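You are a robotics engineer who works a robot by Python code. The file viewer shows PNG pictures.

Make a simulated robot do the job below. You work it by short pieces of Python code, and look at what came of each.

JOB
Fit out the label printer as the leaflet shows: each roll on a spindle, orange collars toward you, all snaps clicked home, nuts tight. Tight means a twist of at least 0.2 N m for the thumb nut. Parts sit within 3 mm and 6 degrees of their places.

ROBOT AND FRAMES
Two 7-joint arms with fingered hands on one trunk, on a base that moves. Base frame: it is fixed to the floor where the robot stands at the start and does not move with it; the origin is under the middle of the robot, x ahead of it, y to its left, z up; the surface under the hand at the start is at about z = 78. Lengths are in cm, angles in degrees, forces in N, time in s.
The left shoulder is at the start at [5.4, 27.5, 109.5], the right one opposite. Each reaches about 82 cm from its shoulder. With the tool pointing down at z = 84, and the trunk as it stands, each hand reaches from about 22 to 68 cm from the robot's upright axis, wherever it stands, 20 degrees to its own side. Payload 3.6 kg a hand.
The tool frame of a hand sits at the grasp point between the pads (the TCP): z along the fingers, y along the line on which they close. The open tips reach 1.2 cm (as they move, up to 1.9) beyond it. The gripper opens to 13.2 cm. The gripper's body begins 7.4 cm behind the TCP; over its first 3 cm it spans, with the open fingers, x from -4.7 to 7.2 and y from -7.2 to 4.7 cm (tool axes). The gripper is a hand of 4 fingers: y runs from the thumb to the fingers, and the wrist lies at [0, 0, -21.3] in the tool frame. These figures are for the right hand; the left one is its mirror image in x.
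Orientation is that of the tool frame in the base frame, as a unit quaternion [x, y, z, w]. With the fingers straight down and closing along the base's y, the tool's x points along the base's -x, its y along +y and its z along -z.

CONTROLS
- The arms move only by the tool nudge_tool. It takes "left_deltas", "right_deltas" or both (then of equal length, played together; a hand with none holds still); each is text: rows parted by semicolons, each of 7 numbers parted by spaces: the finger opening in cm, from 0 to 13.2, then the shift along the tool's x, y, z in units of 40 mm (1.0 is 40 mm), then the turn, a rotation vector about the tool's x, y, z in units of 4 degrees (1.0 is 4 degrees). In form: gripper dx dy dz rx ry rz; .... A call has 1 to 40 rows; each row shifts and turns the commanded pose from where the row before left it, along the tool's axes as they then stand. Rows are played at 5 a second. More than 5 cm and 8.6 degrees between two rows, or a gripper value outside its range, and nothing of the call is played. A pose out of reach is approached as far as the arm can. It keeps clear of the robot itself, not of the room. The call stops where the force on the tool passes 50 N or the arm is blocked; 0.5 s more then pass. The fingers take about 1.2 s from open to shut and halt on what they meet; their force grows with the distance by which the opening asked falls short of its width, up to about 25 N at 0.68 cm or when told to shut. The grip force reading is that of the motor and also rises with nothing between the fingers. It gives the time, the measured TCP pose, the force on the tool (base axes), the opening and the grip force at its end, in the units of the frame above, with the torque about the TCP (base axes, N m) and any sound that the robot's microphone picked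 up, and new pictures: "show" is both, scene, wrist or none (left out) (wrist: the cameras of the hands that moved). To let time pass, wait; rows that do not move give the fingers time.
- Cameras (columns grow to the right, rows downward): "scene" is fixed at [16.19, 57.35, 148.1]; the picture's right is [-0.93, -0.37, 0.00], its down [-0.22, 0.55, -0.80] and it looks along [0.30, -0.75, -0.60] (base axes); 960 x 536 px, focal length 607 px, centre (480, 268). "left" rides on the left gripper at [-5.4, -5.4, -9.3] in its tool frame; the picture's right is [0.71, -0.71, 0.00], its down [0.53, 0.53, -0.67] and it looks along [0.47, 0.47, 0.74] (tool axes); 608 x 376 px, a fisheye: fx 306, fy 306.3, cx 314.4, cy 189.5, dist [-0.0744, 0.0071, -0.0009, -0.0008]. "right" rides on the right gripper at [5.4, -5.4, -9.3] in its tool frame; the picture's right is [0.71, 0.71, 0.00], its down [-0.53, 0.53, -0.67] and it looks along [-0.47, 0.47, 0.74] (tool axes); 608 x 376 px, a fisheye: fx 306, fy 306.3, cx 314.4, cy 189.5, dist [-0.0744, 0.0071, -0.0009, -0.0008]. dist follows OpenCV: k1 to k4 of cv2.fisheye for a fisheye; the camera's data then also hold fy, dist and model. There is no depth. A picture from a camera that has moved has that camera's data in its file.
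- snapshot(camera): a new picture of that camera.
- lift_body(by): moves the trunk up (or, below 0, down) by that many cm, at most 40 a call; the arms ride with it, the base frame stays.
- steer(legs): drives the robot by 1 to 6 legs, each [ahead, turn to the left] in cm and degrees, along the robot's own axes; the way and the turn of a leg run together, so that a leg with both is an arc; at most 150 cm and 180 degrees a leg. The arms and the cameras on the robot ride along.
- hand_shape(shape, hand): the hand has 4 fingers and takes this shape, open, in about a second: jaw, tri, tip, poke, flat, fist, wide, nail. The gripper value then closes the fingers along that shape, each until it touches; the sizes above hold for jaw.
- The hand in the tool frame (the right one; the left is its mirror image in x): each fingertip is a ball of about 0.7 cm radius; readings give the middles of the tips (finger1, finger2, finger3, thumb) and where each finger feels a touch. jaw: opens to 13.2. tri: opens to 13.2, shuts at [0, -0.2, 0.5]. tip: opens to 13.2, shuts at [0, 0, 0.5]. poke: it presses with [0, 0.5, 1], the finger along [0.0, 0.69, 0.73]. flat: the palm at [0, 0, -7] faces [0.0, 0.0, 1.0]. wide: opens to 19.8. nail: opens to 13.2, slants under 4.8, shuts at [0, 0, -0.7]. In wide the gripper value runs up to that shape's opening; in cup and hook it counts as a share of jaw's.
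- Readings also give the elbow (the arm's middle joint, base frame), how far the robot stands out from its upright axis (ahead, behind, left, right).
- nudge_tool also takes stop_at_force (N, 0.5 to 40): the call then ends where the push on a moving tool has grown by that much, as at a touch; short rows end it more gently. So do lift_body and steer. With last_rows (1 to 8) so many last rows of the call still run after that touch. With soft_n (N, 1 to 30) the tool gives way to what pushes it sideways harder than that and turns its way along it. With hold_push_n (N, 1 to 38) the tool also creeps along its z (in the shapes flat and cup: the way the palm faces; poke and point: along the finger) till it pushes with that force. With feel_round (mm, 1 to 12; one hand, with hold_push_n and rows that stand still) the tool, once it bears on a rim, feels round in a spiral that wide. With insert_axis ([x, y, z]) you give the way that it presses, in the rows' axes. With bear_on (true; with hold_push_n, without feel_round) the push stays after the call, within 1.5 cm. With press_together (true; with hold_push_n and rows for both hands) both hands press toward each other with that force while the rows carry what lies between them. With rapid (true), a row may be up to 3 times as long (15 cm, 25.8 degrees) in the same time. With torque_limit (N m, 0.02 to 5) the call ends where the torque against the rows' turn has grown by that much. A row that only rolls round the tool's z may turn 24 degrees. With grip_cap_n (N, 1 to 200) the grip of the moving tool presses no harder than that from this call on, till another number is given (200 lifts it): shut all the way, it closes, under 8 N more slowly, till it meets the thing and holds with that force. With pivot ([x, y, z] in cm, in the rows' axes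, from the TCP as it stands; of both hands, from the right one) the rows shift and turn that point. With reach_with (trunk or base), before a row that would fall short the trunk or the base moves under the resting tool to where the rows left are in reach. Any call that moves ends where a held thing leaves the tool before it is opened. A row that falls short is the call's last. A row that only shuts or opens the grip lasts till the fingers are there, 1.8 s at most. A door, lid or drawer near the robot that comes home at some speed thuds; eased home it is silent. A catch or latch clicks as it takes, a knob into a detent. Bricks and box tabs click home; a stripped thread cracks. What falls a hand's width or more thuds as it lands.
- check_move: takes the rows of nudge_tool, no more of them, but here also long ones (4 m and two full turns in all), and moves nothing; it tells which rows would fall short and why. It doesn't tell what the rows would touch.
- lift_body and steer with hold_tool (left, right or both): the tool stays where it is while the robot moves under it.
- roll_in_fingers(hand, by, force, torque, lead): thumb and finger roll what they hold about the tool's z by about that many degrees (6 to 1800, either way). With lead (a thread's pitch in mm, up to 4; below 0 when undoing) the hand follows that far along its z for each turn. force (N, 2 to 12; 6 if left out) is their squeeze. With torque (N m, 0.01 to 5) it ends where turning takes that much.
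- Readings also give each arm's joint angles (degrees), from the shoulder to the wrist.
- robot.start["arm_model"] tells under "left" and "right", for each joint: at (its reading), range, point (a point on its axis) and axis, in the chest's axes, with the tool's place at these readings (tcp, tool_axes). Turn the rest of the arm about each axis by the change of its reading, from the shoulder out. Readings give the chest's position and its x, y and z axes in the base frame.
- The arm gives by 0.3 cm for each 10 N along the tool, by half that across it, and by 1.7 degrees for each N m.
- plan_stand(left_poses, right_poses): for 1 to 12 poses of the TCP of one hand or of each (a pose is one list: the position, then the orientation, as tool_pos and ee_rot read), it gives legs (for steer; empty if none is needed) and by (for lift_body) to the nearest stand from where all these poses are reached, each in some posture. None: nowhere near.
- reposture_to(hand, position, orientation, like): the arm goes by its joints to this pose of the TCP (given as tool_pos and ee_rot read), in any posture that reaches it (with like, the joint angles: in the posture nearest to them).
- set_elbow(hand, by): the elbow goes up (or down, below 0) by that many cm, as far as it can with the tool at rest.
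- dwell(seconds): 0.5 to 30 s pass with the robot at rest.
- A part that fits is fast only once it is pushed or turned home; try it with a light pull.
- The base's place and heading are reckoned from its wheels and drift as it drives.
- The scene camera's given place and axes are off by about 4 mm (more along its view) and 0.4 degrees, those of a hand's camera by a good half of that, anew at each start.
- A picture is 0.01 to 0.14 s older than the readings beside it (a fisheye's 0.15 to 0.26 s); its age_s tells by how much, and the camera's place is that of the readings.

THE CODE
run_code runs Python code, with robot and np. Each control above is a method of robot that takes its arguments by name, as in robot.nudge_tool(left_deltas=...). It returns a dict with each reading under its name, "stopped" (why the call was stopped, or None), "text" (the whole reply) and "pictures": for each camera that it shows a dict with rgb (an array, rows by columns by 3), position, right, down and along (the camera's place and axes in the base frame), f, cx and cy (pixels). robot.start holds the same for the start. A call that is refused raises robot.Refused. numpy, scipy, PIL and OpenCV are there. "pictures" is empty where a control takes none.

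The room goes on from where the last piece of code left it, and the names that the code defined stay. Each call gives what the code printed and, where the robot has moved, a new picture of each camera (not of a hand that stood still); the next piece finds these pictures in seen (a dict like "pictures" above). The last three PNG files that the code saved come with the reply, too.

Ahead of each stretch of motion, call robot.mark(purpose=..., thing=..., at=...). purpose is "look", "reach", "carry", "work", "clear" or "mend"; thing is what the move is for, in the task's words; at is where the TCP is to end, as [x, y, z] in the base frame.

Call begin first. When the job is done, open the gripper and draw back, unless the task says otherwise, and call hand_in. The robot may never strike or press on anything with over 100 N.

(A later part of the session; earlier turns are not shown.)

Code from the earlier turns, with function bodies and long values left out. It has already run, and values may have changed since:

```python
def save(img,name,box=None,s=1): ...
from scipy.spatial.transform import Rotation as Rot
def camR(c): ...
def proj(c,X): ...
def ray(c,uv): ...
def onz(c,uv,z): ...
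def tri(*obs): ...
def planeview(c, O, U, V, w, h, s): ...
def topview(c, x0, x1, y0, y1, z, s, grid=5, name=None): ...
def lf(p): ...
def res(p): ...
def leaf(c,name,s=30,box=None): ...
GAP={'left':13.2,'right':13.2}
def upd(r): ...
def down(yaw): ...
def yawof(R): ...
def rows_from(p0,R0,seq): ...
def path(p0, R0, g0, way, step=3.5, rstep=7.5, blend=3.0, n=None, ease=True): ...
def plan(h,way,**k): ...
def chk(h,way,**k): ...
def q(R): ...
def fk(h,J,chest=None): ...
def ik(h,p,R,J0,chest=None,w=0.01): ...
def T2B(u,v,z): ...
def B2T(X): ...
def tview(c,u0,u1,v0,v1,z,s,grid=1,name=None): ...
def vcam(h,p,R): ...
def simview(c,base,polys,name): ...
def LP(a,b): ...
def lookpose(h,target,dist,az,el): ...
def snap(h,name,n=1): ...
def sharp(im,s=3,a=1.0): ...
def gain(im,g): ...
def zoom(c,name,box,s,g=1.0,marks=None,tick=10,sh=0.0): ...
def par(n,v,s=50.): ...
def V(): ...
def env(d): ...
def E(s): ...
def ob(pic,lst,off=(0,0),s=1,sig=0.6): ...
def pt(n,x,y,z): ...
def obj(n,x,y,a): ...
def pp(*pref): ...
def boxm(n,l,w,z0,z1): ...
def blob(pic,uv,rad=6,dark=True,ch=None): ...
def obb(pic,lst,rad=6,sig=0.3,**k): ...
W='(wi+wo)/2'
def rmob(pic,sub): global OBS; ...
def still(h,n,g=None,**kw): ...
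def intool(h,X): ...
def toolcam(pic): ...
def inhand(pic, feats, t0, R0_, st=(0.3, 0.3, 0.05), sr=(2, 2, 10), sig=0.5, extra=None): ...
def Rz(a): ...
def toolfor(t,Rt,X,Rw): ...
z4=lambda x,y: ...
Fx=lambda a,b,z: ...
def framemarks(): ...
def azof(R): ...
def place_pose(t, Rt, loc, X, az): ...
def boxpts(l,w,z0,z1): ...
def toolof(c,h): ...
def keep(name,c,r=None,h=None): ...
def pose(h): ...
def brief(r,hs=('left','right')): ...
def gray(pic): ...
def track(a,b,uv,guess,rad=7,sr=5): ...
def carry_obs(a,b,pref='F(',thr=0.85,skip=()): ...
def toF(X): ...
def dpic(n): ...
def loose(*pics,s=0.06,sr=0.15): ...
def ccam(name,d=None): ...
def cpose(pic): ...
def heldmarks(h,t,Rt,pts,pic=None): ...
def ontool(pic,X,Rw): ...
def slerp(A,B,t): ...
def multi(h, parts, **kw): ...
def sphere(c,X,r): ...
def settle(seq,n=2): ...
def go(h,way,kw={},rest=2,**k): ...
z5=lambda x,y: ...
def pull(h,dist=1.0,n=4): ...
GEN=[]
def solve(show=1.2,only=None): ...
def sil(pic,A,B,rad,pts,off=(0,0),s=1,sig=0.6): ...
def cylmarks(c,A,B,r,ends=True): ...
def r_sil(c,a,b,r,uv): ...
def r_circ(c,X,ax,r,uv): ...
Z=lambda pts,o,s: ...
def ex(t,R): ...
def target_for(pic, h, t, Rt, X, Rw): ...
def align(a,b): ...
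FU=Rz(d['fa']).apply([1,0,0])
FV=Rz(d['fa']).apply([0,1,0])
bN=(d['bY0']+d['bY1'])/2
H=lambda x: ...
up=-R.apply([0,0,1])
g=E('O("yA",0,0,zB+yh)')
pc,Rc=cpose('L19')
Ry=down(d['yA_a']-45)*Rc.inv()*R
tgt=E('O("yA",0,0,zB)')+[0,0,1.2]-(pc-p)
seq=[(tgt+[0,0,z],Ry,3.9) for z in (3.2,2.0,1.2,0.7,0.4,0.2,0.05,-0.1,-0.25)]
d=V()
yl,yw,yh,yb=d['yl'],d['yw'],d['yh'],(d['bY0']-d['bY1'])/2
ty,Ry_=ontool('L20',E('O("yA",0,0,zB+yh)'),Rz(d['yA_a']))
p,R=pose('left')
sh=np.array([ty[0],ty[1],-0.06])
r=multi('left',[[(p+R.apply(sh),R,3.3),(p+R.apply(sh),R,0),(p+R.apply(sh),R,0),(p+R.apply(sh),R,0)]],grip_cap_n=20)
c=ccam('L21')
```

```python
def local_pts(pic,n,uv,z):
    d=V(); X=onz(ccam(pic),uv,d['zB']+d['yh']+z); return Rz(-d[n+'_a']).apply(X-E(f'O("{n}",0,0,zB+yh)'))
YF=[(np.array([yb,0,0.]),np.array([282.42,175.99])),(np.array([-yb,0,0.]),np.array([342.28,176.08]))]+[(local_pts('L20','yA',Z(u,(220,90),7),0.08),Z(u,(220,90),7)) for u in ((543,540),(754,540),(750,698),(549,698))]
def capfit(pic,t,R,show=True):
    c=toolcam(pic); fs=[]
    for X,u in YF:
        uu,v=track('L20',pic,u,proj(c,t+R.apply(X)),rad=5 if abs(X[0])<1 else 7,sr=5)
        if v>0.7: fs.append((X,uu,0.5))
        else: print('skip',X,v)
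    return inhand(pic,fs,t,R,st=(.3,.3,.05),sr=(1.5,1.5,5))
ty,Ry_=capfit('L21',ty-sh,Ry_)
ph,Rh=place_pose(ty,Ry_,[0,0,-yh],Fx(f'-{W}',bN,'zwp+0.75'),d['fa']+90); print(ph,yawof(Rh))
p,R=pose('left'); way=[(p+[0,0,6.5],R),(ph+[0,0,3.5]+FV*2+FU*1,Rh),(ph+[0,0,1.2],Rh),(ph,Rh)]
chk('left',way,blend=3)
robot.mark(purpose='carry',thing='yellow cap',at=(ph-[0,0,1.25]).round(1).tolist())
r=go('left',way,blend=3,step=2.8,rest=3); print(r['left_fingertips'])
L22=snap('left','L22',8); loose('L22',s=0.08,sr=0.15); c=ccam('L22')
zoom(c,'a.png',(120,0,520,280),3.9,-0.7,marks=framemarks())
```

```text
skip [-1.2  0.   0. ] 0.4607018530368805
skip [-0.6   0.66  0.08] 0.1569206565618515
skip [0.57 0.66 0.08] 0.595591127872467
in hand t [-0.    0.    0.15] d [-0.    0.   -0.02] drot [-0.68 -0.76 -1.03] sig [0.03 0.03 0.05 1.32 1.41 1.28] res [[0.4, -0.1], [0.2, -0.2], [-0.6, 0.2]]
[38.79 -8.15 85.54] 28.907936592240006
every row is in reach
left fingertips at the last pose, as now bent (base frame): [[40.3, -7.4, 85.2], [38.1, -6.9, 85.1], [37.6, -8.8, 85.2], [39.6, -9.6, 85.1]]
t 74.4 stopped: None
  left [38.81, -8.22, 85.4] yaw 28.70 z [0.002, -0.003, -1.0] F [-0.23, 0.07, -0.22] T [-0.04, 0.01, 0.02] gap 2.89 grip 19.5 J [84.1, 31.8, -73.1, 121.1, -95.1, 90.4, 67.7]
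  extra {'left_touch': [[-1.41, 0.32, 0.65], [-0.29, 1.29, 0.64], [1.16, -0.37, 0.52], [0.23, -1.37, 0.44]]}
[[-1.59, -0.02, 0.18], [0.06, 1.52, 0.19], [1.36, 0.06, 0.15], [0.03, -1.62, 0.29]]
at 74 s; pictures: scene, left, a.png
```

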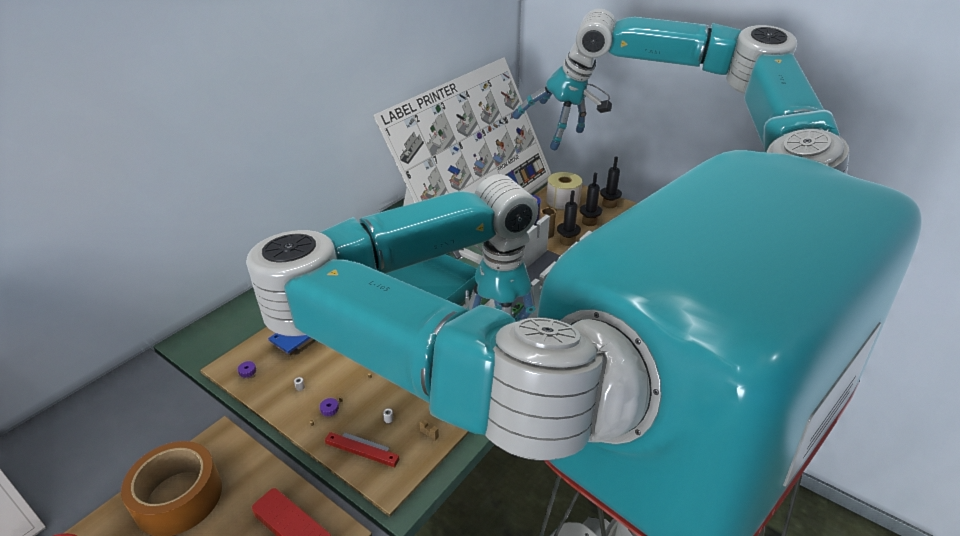

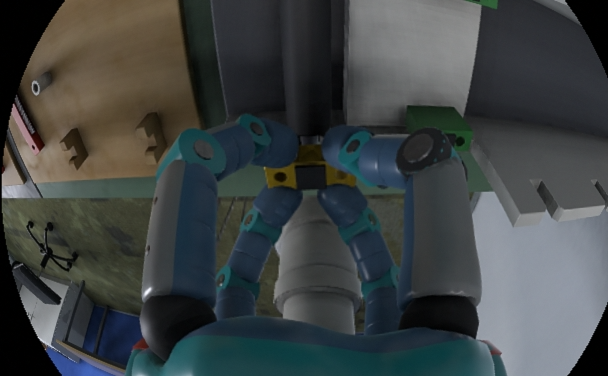

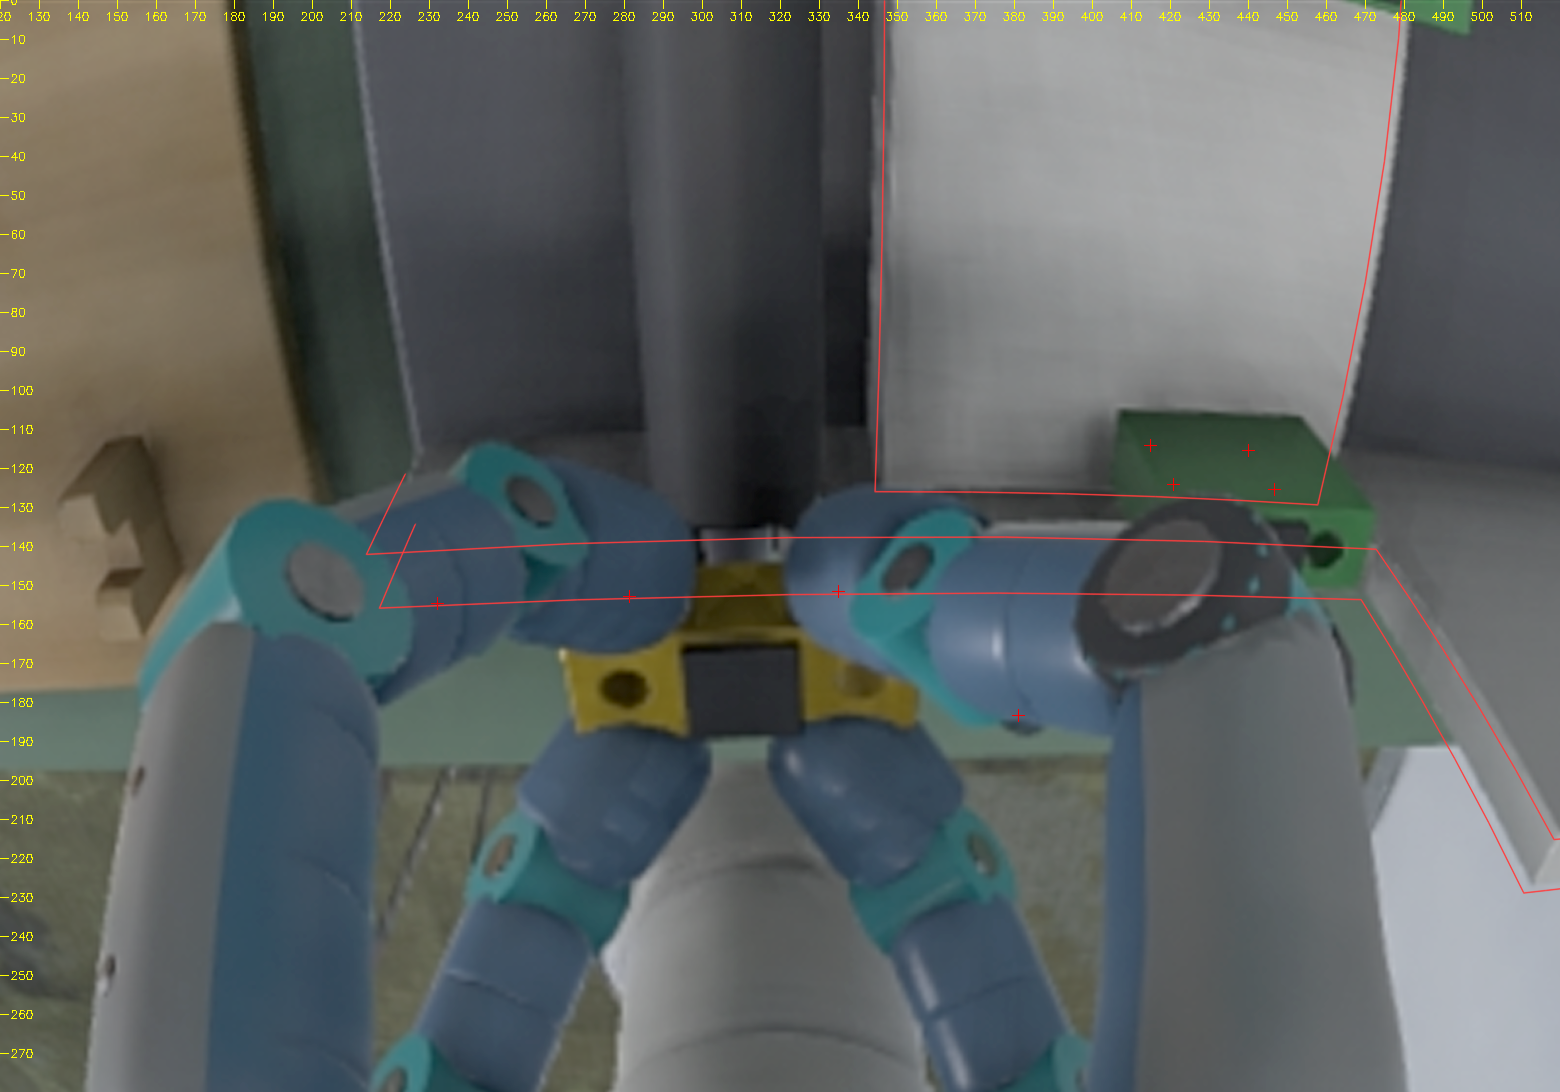

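```python
zoom(c,'a.png',(390,90,608,240),7,-0.7)
zoom(c,'b.png',(255,100,375,200),12,-0.6,tick=5)
```

```text
at 74 s; pictures: a.png, b.png
```

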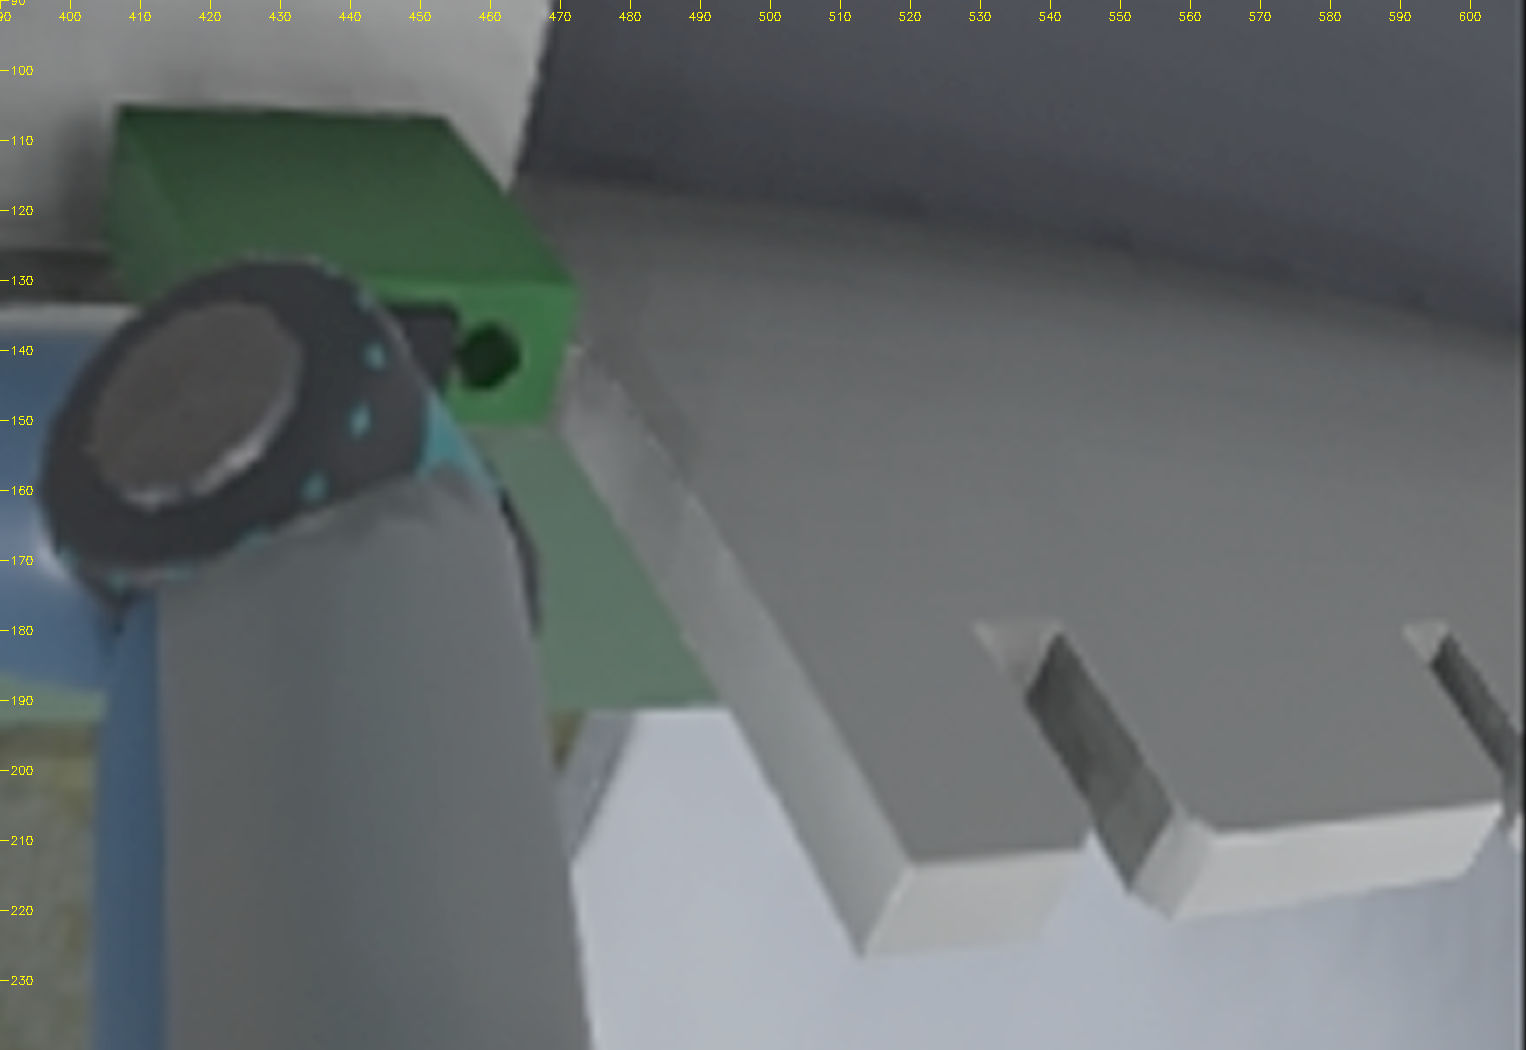

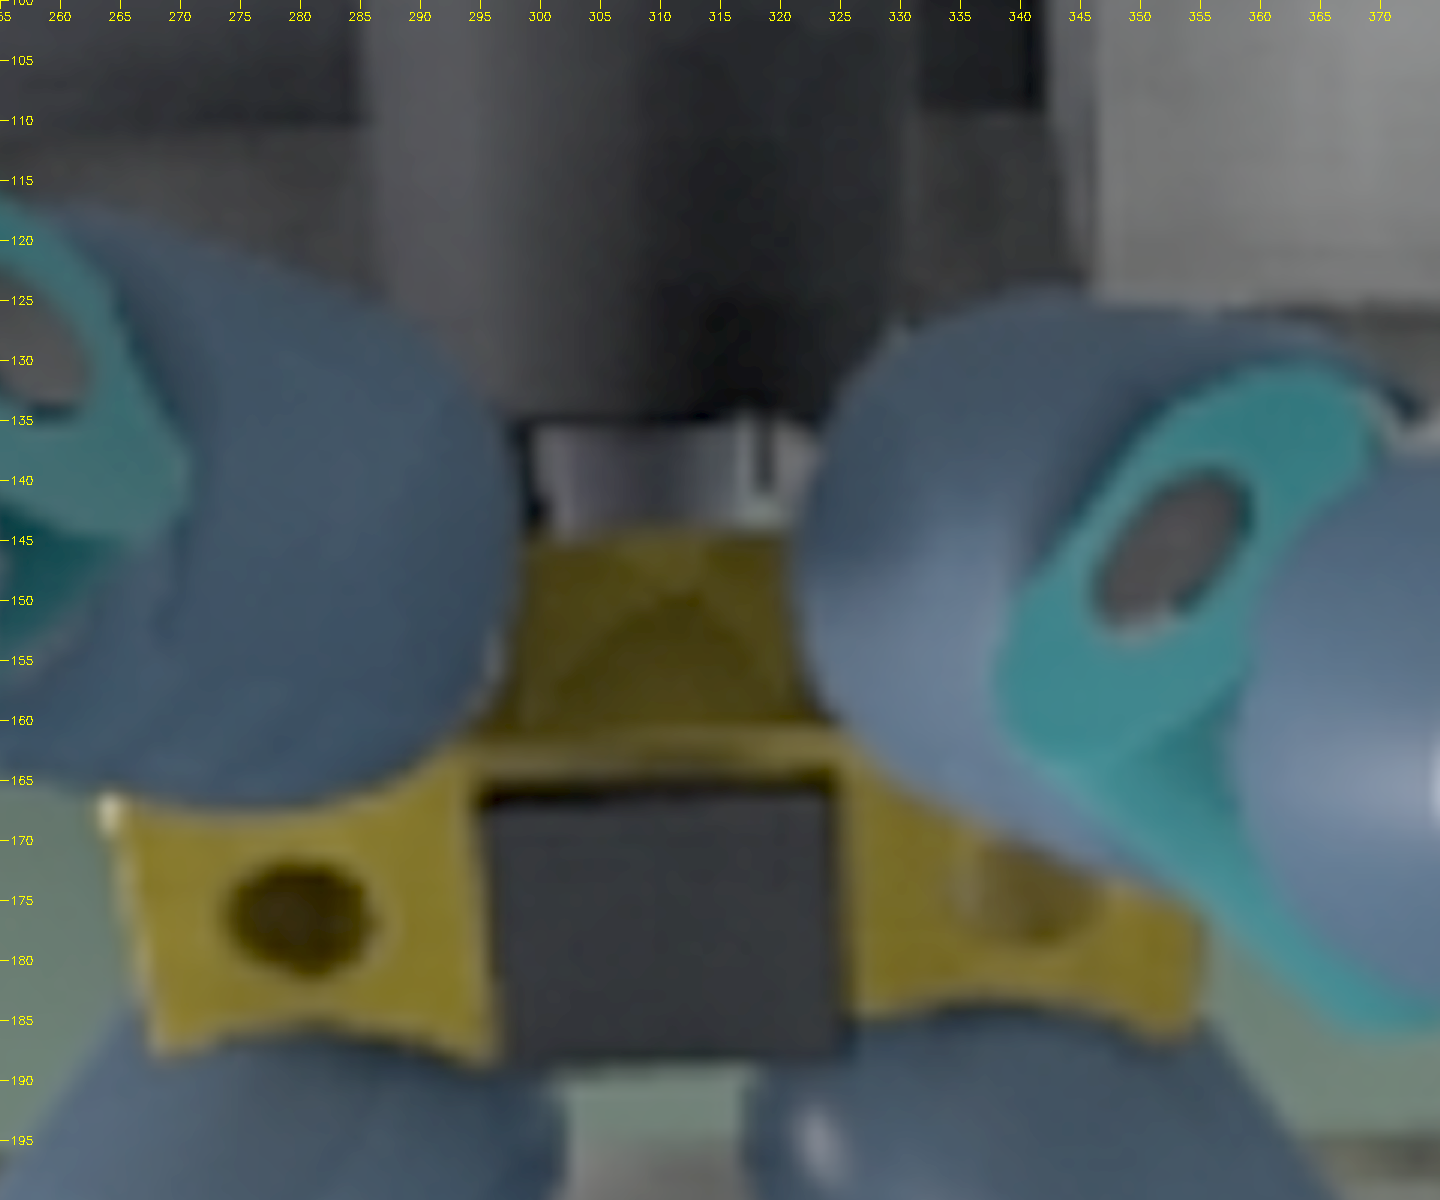

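```python
def line(pic,A,B,pts,off=(0,0),s=1,sig=0.6):
    uv=np.array(off)+np.array(pts,float)/s; cA,cB=[compile(x,'e','eval') for x in (A,B)]
    def fn(c,e):
        a,b=eval(cA,e),eval(cB,e); n=np.cross(a-c['position'],b-c['position']); n/=np.linalg.norm(n); return ray(c,uv)@n*c['f']
    GEN.append((pic,'line '+A,fn,sig))
par('gBa',-3.38,0.03);par('gBb',0,0.03);par('gBz',0.1,0.1);par('zro2',82.6,0.05);par('bro',0,0.03)
o=(390,90);s=7
ob('L22',[('F(gBa+gw,gBb+gl,zd+gBz)',(116,104)),('F(gBa+gw,gBb-gl,zd+gBz)',(446,118)),('F(gBa+gw,gBb-gl,zd+gh+gBz)',(582,287)),('F(gBa-gw,gBb-gl,zd+gh+gBz)',(550,425)),('F(gBa,gBb-gb,zd+gh+gBz)',(488,356)),
 ('F(-wi,bT,zt)',(909,864)),('F(-wo,bT,zt)',(861,960)),('F(-wi,bs1+sw,zs1)',(972,622)),('F(-wi,bs1-sw,zs1)',(1058,623)),('F(-wi,bs2+sw,zs2)',(1402,626)),('F(-wi,bs2-sw,zs2)',(1446,624))],o,s)
RA,RB='F(-1,(bY0+bY1)/2+bro,zro2)','F(1,(bY0+bY1)/2+bro,zro2)'
sil('L22',RA,RB,'ror',[(624,40),(630,300),(645,430),(822,40),(824,250),(825,400)],(120,0),3.9,0.8)
sil('L22',RA,RB,'axr',[(535,450),(755,450)],(255,100),12,0.6)
line('L22','F(0,bD1,zd)','F(1,bD1,zd)',[(1408,60),(1385,250),(1355,400)],(120,0),3.9)
line('L22','F(-wi,0,zd)','F(-wi,1,zd)',[(1000,489),(1080,490)],(120,0),3.9,0.8)
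ob('L22',[('F(gAa-gw,gAb-gl,zd+gh+gAz)',(1470,36))],(120,0),3.9,0.8)
solve(1.5); pp('L22','gBa','gBb','gBz','bro','zs','bs'); d=V()
o=(255,100);s=12
fs=[((yb,0,0),blob('L22',Z((300,918),o,s),8.5)[0],0.3)]+[(YF[i][0],Z(u,o,s),0.5) for i,u in ((2,(476,800)),(3,(836,785)),(4,(855,1060)),(5,(500,1072)))]+[((yl,yw,0),Z((150,1060),o,s),0.8),((-yl,yw,0),Z((1195,1042),o,s),0.8),((0,-yw,-yh),Z((660,533),o,s),1.0),((0,-yw,0),Z((660,728),o,s),0.8)]
ty,Ry_=inhand('L22',fs,ty,Ry_,st=(.3,.3,.06),sr=(1.5,1.5,5))
for x in (yb,-yb): print(toF(heldmarks('left',ty,Ry_,[x,0,-yh],'L22')))
print(E(W),d['bY0'],d['bY1'])
```

```text
rms 0.41 n 381
    L13 F(-wi,bD0,zd) [-1.3  2.3]
    L13 F(wi,bT,zl) [ 1.4 -0.7]
    L14 F(-(wi+wo)/2,bY1,zl) [ 0.3 -1.7]
    L19 O("rb",-(wi+wo)/2,0,zB+rh) [-1.6  0.1]
    L5 F(wi,bD1,zd) [-1.7 -0. ]
    L5 F(-wi,bD0,zd) [ 1.  -1.4]
    L8 F(gAa,gAb+gb,zd+gh+gAz) [1.1 1.1]
    R0 F(-(wi+wo)/2,bY0,zwp) [0.4 1.7]
bs1=-4.76±0.03; bs2=-10.79±0.05; bs3=-17.90±2.00; zs1=86.00±0.11; zs2=86.02±0.11; zs3=85.50±2.00; L22_dx=-0.01±0.04; L22_wx=-0.08±0.13; L22_dy=0.09±0.03; L22_wy=0.01±0.14; L22_dz=0.01±0.04; L22_wz=0.01±0.11; gBa=-3.38±0.02; gBb=0.01±0.02; gBz=0.09±0.05; bro=0.04±0.03
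in hand t [-0.09 -0.09  0.13] d [-0.08 -0.1  -0.02] drot [ 0.5   0.01 -1.29] sig [0.03 0.03 0.05 0.89 0.89 0.65] res [[0.1, -0.3], [0.0, 0.1], [0.4, 0.2], [-0.5, -0.0], [0.2, 0.1], [0.6, 1.6], [-0.3, 0.1], [-0.6, -0.2], [-0.8, 0.1]]
[-4.44  7.08 84.16]
[-4.39  4.69 84.16]
4.544207768256028 7.09485781250196 4.70367559983359
at 74 s; pictures: none, as the robot has not moved
```

```python
def move_part(pic,h,t,Rt,loc,X,az=None,flat=True):
    # target in reading frame: part-local point loc -> X, yaw only
    pc,Rc=cpose(pic); p,R=pose(h); Q=Rot.identity() if az is None else Rz((az-azof(Rc*Rt)+180)%360-180)
    return p+(np.array(X)-(Q*Rc).apply(t+Rt.apply(loc))-pc),Q*R
pf,Rf=move_part('L22','left',ty,Ry_,[0,0,-yh],Fx(f'-{W}','(bY0+bY1)/2','zl'),d['fa']+90); print(pf-pose('left')[0])
robot.mark(purpose='work',thing='yellow cap',at=pf.round(1).tolist())
r=multi('left',[settle([(pf+[0,0,1.05],Rf,0),(pf+[0,0,0.9],Rf,0)])])
L23=snap('left','L23',6); loose('L23',s=0.08,sr=0.15); carry_obs('L22','L23'); solve(9,only=('L23',))
e=[toF(heldmarks('left',ty,Ry_,[x,0,-yh],'L23')) for x in (yb,-yb)]; print(e)
if abs(np.mean(e,0)[0]+E(W))<0.08 and abs(np.mean(e,0)[1]-bN)<0.08:
    r=still('left',8,hold_push_n=13,soft_n=3); print(r['left_contact_force'],pf)
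```

```text
[-0.12  0.05 -1.24]
t 75.7 stopped: None
  left [38.72, -8.17, 85.13] yaw 27.76 z [0.002, -0.003, -1.0] F [0.25, -0.53, -0.03] T [0.01, 0.02, 0.02] gap 2.84 grip 19.8 J [83.8, 31.7, -73.4, 121.2, -95.5, 90.2, 66.8]
  extra {'left_touch': [[-1.43, 0.33, 0.67], [-0.29, 1.28, 0.64], [1.15, -0.28, 0.52], [0.24, -1.44, 0.4]]}
tracked 8
rms 0.41 n 389
[array([-4.51,  7.08, 83.86]), array([-4.51,  4.69, 83.85])]
t 77.4 stopped: None
  left [38.57, -8.25, 84.32] yaw 27.77 z [0.003, -0.002, -1.0] F [-0.67, 1.92, 8.89] T [0.03, -0.01, 0.03] gap 2.86 grip 19.8 J [82.9, 31.4, -74.4, 121.1, -97.0, 89.7, 66.8]
  extra {'left_touch': [[-1.36, 0.05, 0.8], [-0.23, 1.4, 0.63], [1.09, -0.28, 0.74], [0.2, -1.48, 0.41]], 'heard': 'snap'}
[-1.7, 3.0, 12.1] [38.69 -8.17 84.16]
at 77 s; pictures: scene, left
```

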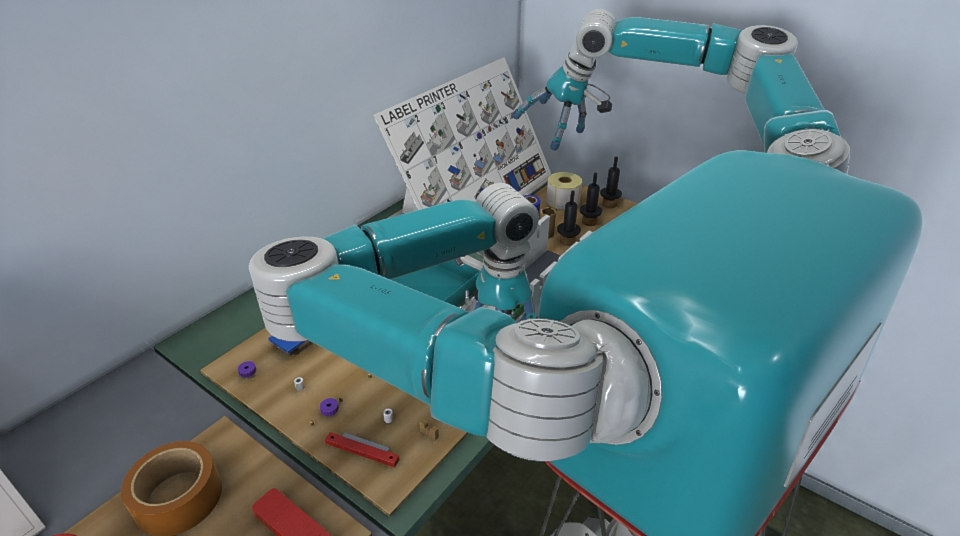

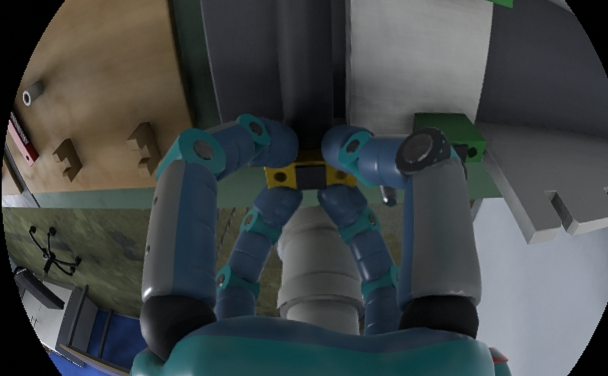

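```python
L24=snap('left','L24',6); loose('L24',s=0.08,sr=0.15); carry_obs('L23','L24',thr=0.8); solve(9,only=('L24',))
fs2=[(f[0],track('L22','L24',f[1],f[1],rad=6,sr=4)[0])+tuple(f[2:]) for f in fs[:7]]
t2,R2_=inhand('L24',fs2,ty,Ry_,st=(.1,.1,.1),sr=(1.5,1.5,3))
print([toF(heldmarks('left',t2,R2_,[x,0,-yh],'L24')) for x in (yb,-yb)])
r=pull('left',0.9)
```

```text
tracked 7
rms 0.42 n 396
in hand t [-0.1  -0.11  0.1 ] d [-0.02 -0.02 -0.03] drot [ 0.17  0.31 -0.43] sig [0.03 0.03 0.05 0.95 0.95 0.67] res [[-0.0, -0.3], [-0.1, 0.1], [0.3, 0.3], [-0.3, -0.2], [0.1, 0.1], [0.6, 1.3], [-0.2, -0.2]]
[array([-4.56,  7.08, 82.99]), array([-4.54,  4.69, 82.99])]
t 78.9 stopped: None
  left [38.62, -8.23, 84.57] yaw 27.74 z [-0.001, -0.004, -1.0] F [0.04, -0.08, 0.23] T [-0.02, -0.03, 0.01] gap 2.87 grip 20.2 J [83.3, 31.5, -74.0, 121.1, -96.3, 89.9, 66.8]
  extra {'left_touch': [[-1.38, 0.25, 0.76], [-0.33, 1.31, 0.6], [1.11, -0.32, 0.73], [0.15, -1.39, 0.53]], 'heard': 'pop'}
at 79 s; pictures: scene, left
```

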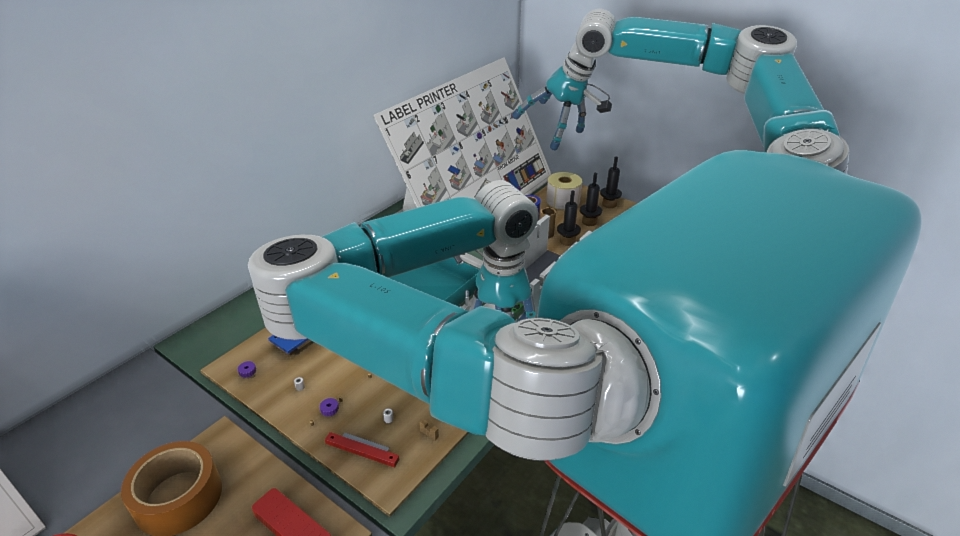

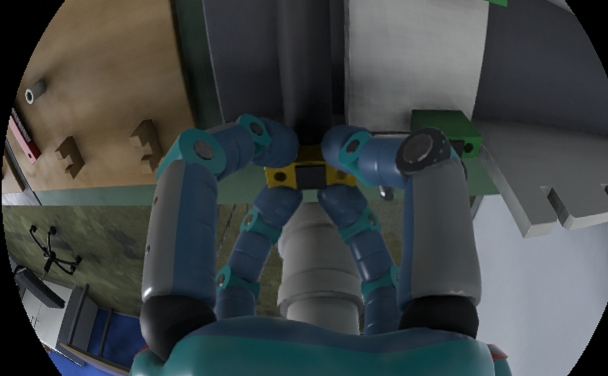

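```python
robot.mark(purpose='mend',thing='yellow cap',at=pf.round(1).tolist())
r=upd(robot.nudge_tool(left_deltas='0 0 0 -0.07 0 0 0;0 0 0 -0.07 0 0 0;0 0 0 0 0 0 0')); brief(r,('left',))
r=still('left',8,hold_push_n=15,soft_n=3); print(r['left_contact_force'])
```

```text
t 79.8 stopped: None
  left [38.75, -8.08, 85.29] yaw 27.69 z [0.001, -0.003, -1.0] F [-0.1, -1.0, -0.3] T [0.01, 0.01, 0.0] gap 2.87 grip 20.2 J [83.9, 31.7, -73.3, 121.3, -95.4, 90.4, 67.0]
  extra {'left_touch': [[-1.35, 0.28, 0.71], [-0.34, 1.27, 0.59], [1.05, -0.25, 0.74], [0.2, -1.48, 0.49]]}
t 81.6 stopped: None
  left [38.55, -8.14, 84.18] yaw 27.74 z [0.005, -0.004, -1.0] F [0.98, 1.36, 10.49] T [0.03, -0.04, -0.02] gap 2.87 grip 20.3 J [82.9, 31.4, -74.4, 121.2, -97.1, 89.8, 67.0]
  extra {'left_touch': [[-1.33, 0.16, 0.73], [-0.34, 1.29, 0.55], [1.1, -0.39, 0.69], [0.24, -1.46, 0.49]], 'heard': 'snap'}
[1.0, 1.3, 14.9]
at 82 s; pictures: scene, left
```

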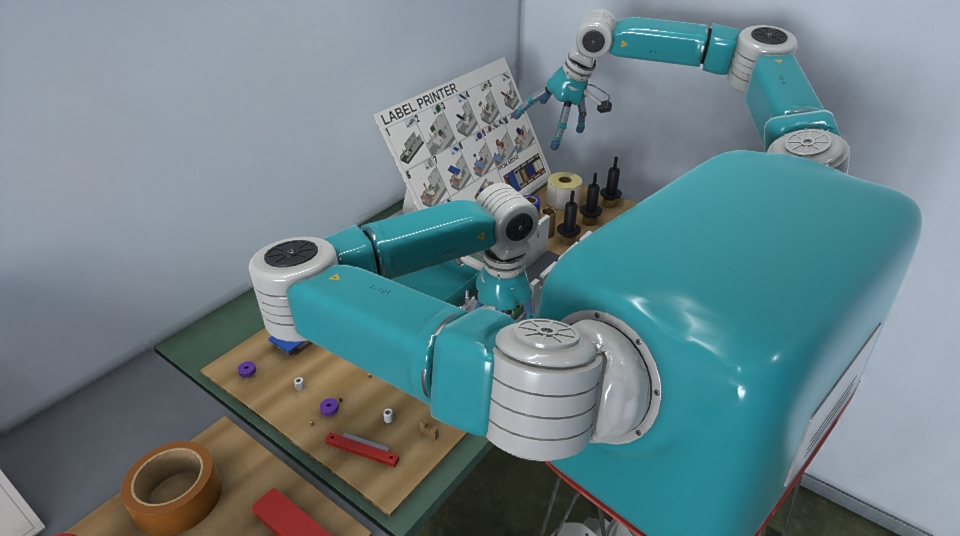

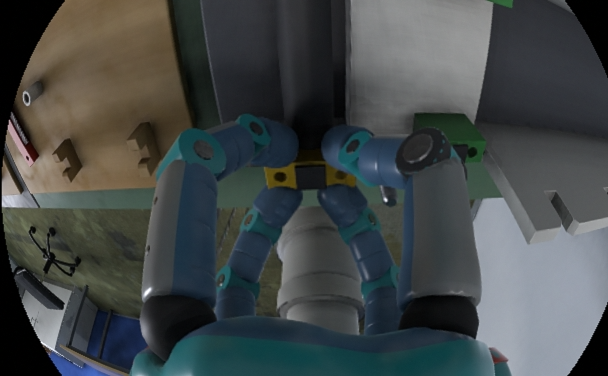

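```python
def lightpull(h,F0,k=25.,target=2.5):
    r=upd(robot.nudge_tool(**{h+'_deltas':';'.join([f'{GAP[h]} 0 0 {-(F0+0.5)/k/4/3:.4f} 0 0 0']*3+[f'{GAP[h]} 0 0 0 0 0 0']*3)})); brief(r,(h,))
    for i in range(2):
        F=r[h+'_mean force'][2]
        if F<-1.5 or 'heard' in r: break
        r=upd(robot.nudge_tool(**{h+'_deltas':';'.join([f'{GAP[h]} 0 0 {-(F+target)/k/4:.4f} 0 0 0']+[f'{GAP[h]} 0 0 0 0 0 0']*3)})); brief(r,(h,))
    return r
robot.mark(purpose='work',thing='yellow cap',at=pf.round(1).tolist())
r=lightpull('left',15)
```

```text
t 82.9 stopped: None
  left [38.61, -8.06, 84.22] yaw 27.76 z [0.001, -0.003, -1.0] F [1.57, -0.57, -1.22] T [0.02, -0.01, 0.04] gap 2.86 grip 20.0 J [82.9, 31.4, -74.3, 121.2, -96.8, 89.8, 67.0]
  extra {'left_touch': [[-1.42, 0.18, 0.69], [-0.28, 1.32, 0.55], [1.08, -0.28, 0.74], [0.25, -1.37, 0.48]]}
t 83.8 stopped: None
  left [38.61, -8.06, 84.21] yaw 27.75 z [0.001, -0.003, -1.0] F [2.31, -0.88, -2.42] T [-0.03, -0.04, 0.02] gap 2.86 grip 19.9 J [82.9, 31.4, -74.3, 121.2, -96.9, 89.8, 67.0]
  extra {'left_touch': [[-1.41, 0.15, 0.67], [-0.26, 1.33, 0.59], [1.07, -0.23, 0.63], [0.17, -1.38, 0.52]]}
at 84 s; pictures: scene
```

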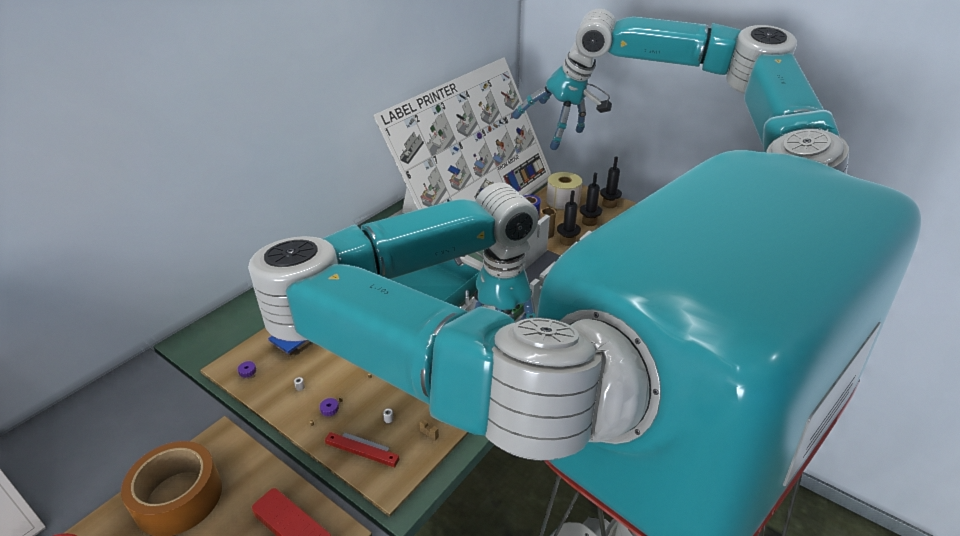

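```python
p,R=pose('left'); g=E('O("yB",0,0,zB+yh)'); Ry=down(d['yB_a']-45)
robot.mark(purpose='clear',thing='yellow cap',at=(p+[0,0,4]).round(1).tolist())
r=multi('left',[[(p,R,3.8)],path(p,R,3.8,[(p+[0,0,3.2],R)],step=1.8,ease=False)]); p,R=pose('left')
robot.mark(purpose='reach',thing='yellow cap',at=(g+[0,0,0.15]).round(1).tolist())
r=go('left',[(p+[2,1.5,2],slerp(R,Ry,0.15),3.8),(g+[-4,-1,8],Ry,3.8),(g+[0,0,3.3],Ry,3.8)],blend=4,step=3.2,rest=3)
L25=snap('left','L25',8); loose('L25',s=0.08,sr=0.12); c=ccam('L25')
zoom(c,'a.png',(220,60,410,230),7,-0.7,marks=boxm('yB',d['yl'],d['yw'],d['zB'],d['zB']+d['yh']))
```

```text
t 85.7 stopped: None
  left [38.51, -8.11, 87.34] yaw 27.71 z [0.0, -0.001, -1.0] F [-0.4, -0.1, -0.4] T [0.02, -0.03, -0.01] gap 3.68 grip 0.0 J [85.8, 32.2, -70.9, 121.9, -92.2, 91.8, 67.4]
t 88.5 stopped: None
  left [61.16, -1.47, 83.49] yaw -1.30 z [0.003, -0.001, -1.0] F [0.03, -0.16, 0.12] T [0.0, 0.0, 0.0] gap 3.71 grip 0.1 J [76.5, 50.2, -69.8, 95.8, -94.7, 87.0, -7.1]
at 89 s; pictures: scene, left, a.png
```

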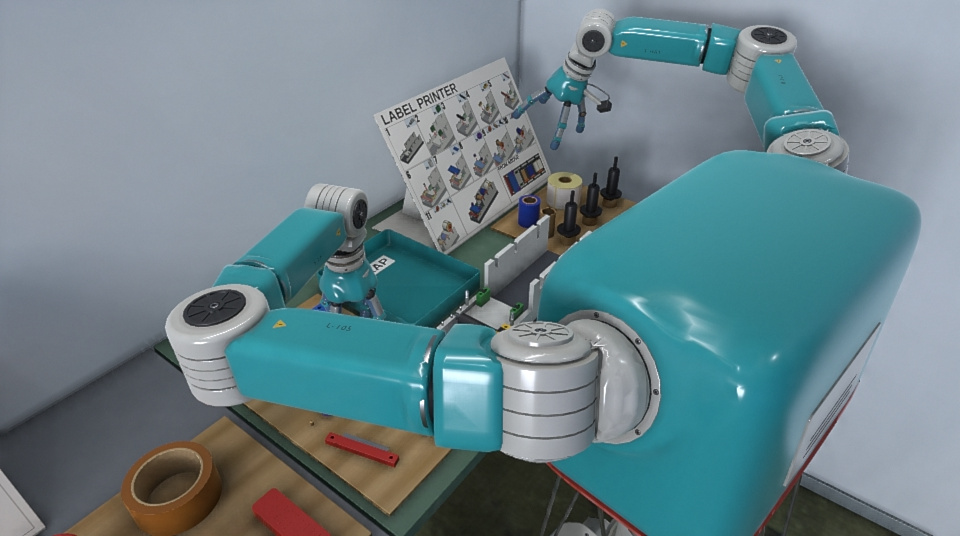

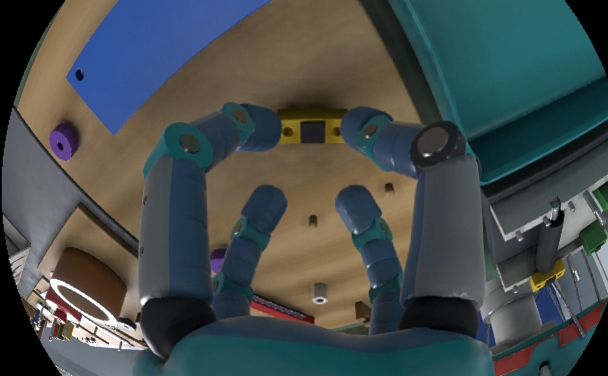

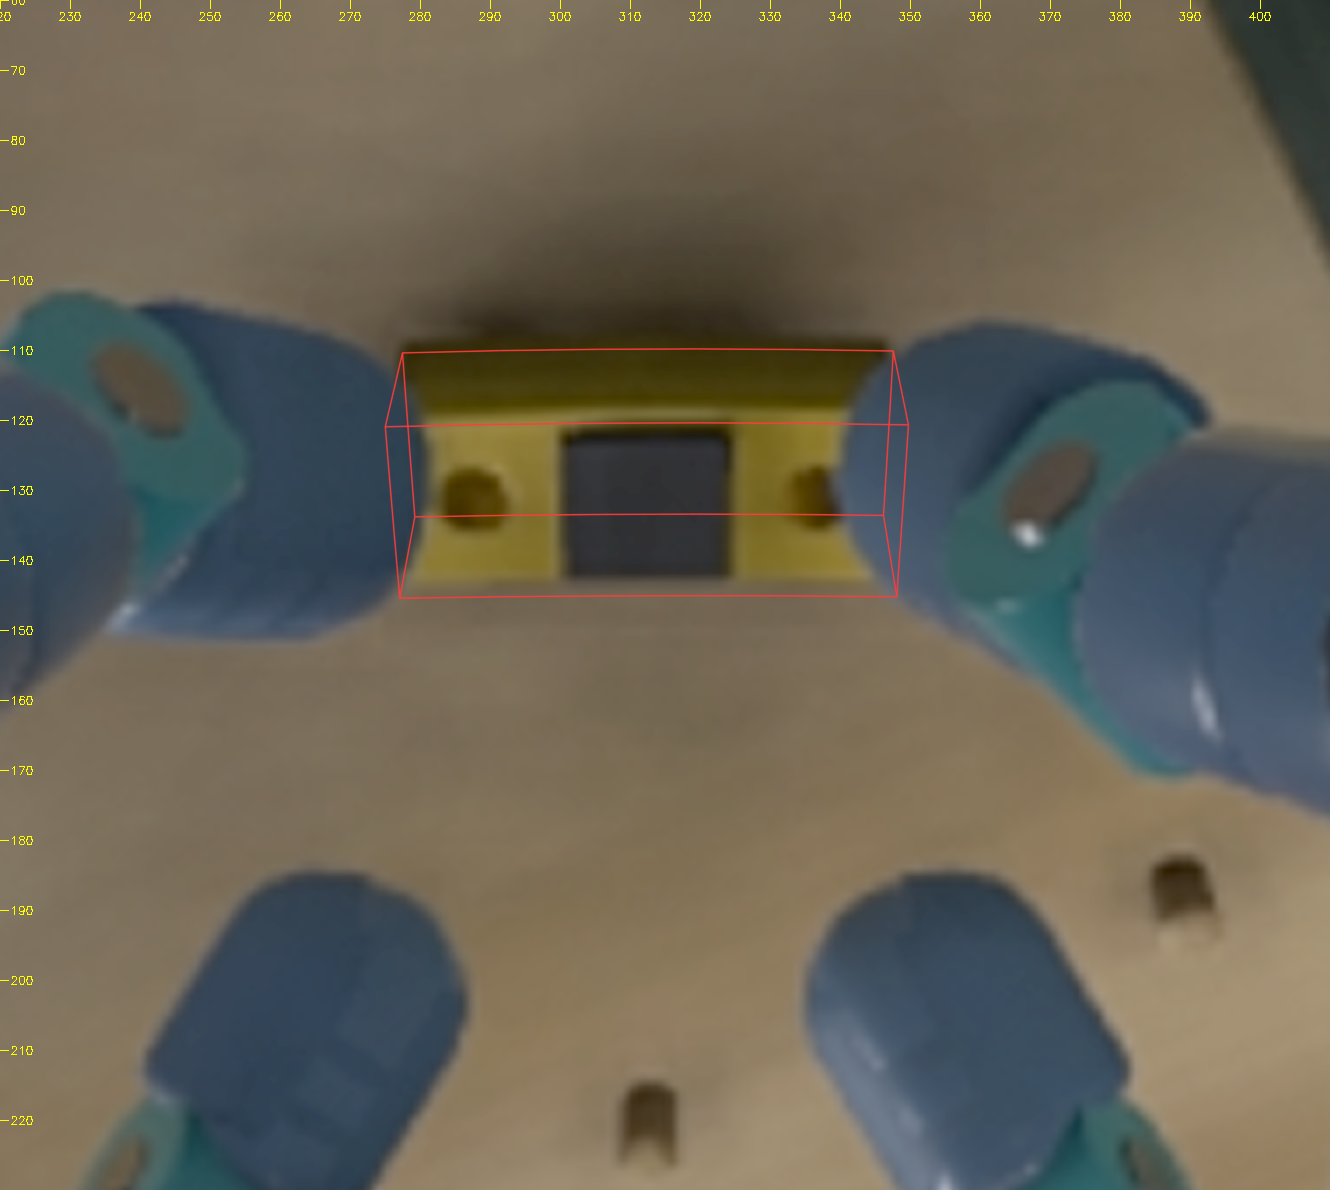

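```python
obb('L25',[('O("yB",(bY0-bY1)/2,0,zB+yh)',(287.6,131.3)),(f'O("bp",{W},0,zP)',None)],rad=7)
obb('L25',[('Q("spB")',None),('Q("nB")',None)],rad=4.5,sig=0.5)
ob('L25',[('O("yB",yl,-yw,zB)',(401,342)),('O("yB",-yl,-yw,zB)',(888,340))],(220,60),7)
line('L25','O("yB",0,yw,zB+yh)','O("yB",1,yw,zB+yh)',[(440,581),(850,579)],(220,60),7); line('L25','O("yB",0,-yw,zB+yh)','O("yB",1,-yw,zB+yh)',[(450,413),(830,410)],(220,60),7)
solve(2.2); pp('L25','yB','bp'); d=V()
pc,Rc=cpose('L25'); p,R=pose('left'); Rq=down(d['yB_a']-45); Ry=Rq*Rc.inv()*R
tgt=E('O("yB",0,0,zB)')+[0,0,1.3]-Rq.apply([-0.04,-0.04,0])-(pc-p); print(tgt)
seq=[(tgt+[0,0,z],Ry,3.8) for z in (2.4,1.4,0.7,0.3,0.1,0.0,0.0)]
r=multi('left',[seq],stop_at_force=2.5); print(pose('left')[0]-tgt)
r=still('left',3,0,grip_cap_n=20); print(r['left_fingertips'])
L26=snap('left','L26',6); loose('L26',s=0.08,sr=0.12); c=ccam('L26')
zoom(c,'a.png',(255,100,375,200),12,-0.6,tick=5,marks=[heldmarks('left',ty,Ry_,b,'L26') for b in boxpts(yl,yw,-yh,0)])
```

```text
O("yB",(bY0-bY1)/2,0,zB+yh) [286.16 131.43] dia cm 0.49
O("bp",(wi+wo)/2,0,zP) [79.13 74.66] dia cm 0.53
Q("spB") [319.48 300.07] dia cm 0.36
Q("nB") [ 59.94 145.82] dia cm 0.43
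rms 0.42 n 404
    L13 F(-wi,bD0,zd) [-1.3  2.3]
    L19 O("rb",-(wi+wo)/2,0,zB+rh) [-1.7  0.1]
yB_x=61.12±0.03; yB_y=-1.52±0.03; yB_a=43.97±0.30; bp_x=72.27±0.05; bp_y=-1.04±0.04; bp_a=75.18±0.32; L25_dx=-0.07±0.03; L25_wx=0.01±0.11; L25_dy=-0.01±0.04; L25_wy=-0.01±0.10; L25_dz=0.07±0.04; L25_wz=-0.05±0.09
[61.15 -1.47 80.02]
t 91.1 stopped: stopped in row 7 (left hand): the force on the tool changed by as much as was asked; the commanded pose now lies on the row's line, as far along as the tool got
  left [61.2, -1.5, 80.03] yaw -0.82 z [0.002, -0.0, -1.0] F [-0.6, 1.5, 2.1] T [0.0, 0.03, -0.02] gap 3.76 grip 0.2 J [73.7, 48.8, -71.4, 94.3, -97.6, 84.0, -7.2]
  extra {'left_touch': [None, [0.0, 2.38, 1.32], [2.45, -0.01, 1.29], [0.03, -2.67, 1.29]], 'stopped in row 7 (left hand)': "the force on the tool changed by as much as was asked; the commanded pose now lies on the row's line, as far along as the tool got"}
[ 0.05 -0.03  0.01]
t 92.3 stopped: None
  left [61.23, -1.49, 80.01] yaw -0.80 z [0.002, 0.0, -1.0] F [0.08, -0.13, 0.76] T [0.02, -0.02, 0.0] gap 1.95 grip 20.1 J [73.7, 48.8, -71.4, 94.3, -97.6, 84.0, -7.2]
  extra {'left_touch': [[-1.27, 0.34, 0.58], [-0.25, 1.2, 0.5], [1.35, -0.29, 0.5], [0.27, -1.25, 0.51]]}
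[[-1.61, -0.02, 0.4], [0.02, 1.47, 0.52], [1.61, -0.02, 0.47], [-0.06, -1.49, 0.52]]
at 92 s; pictures: scene, left, a.png
```

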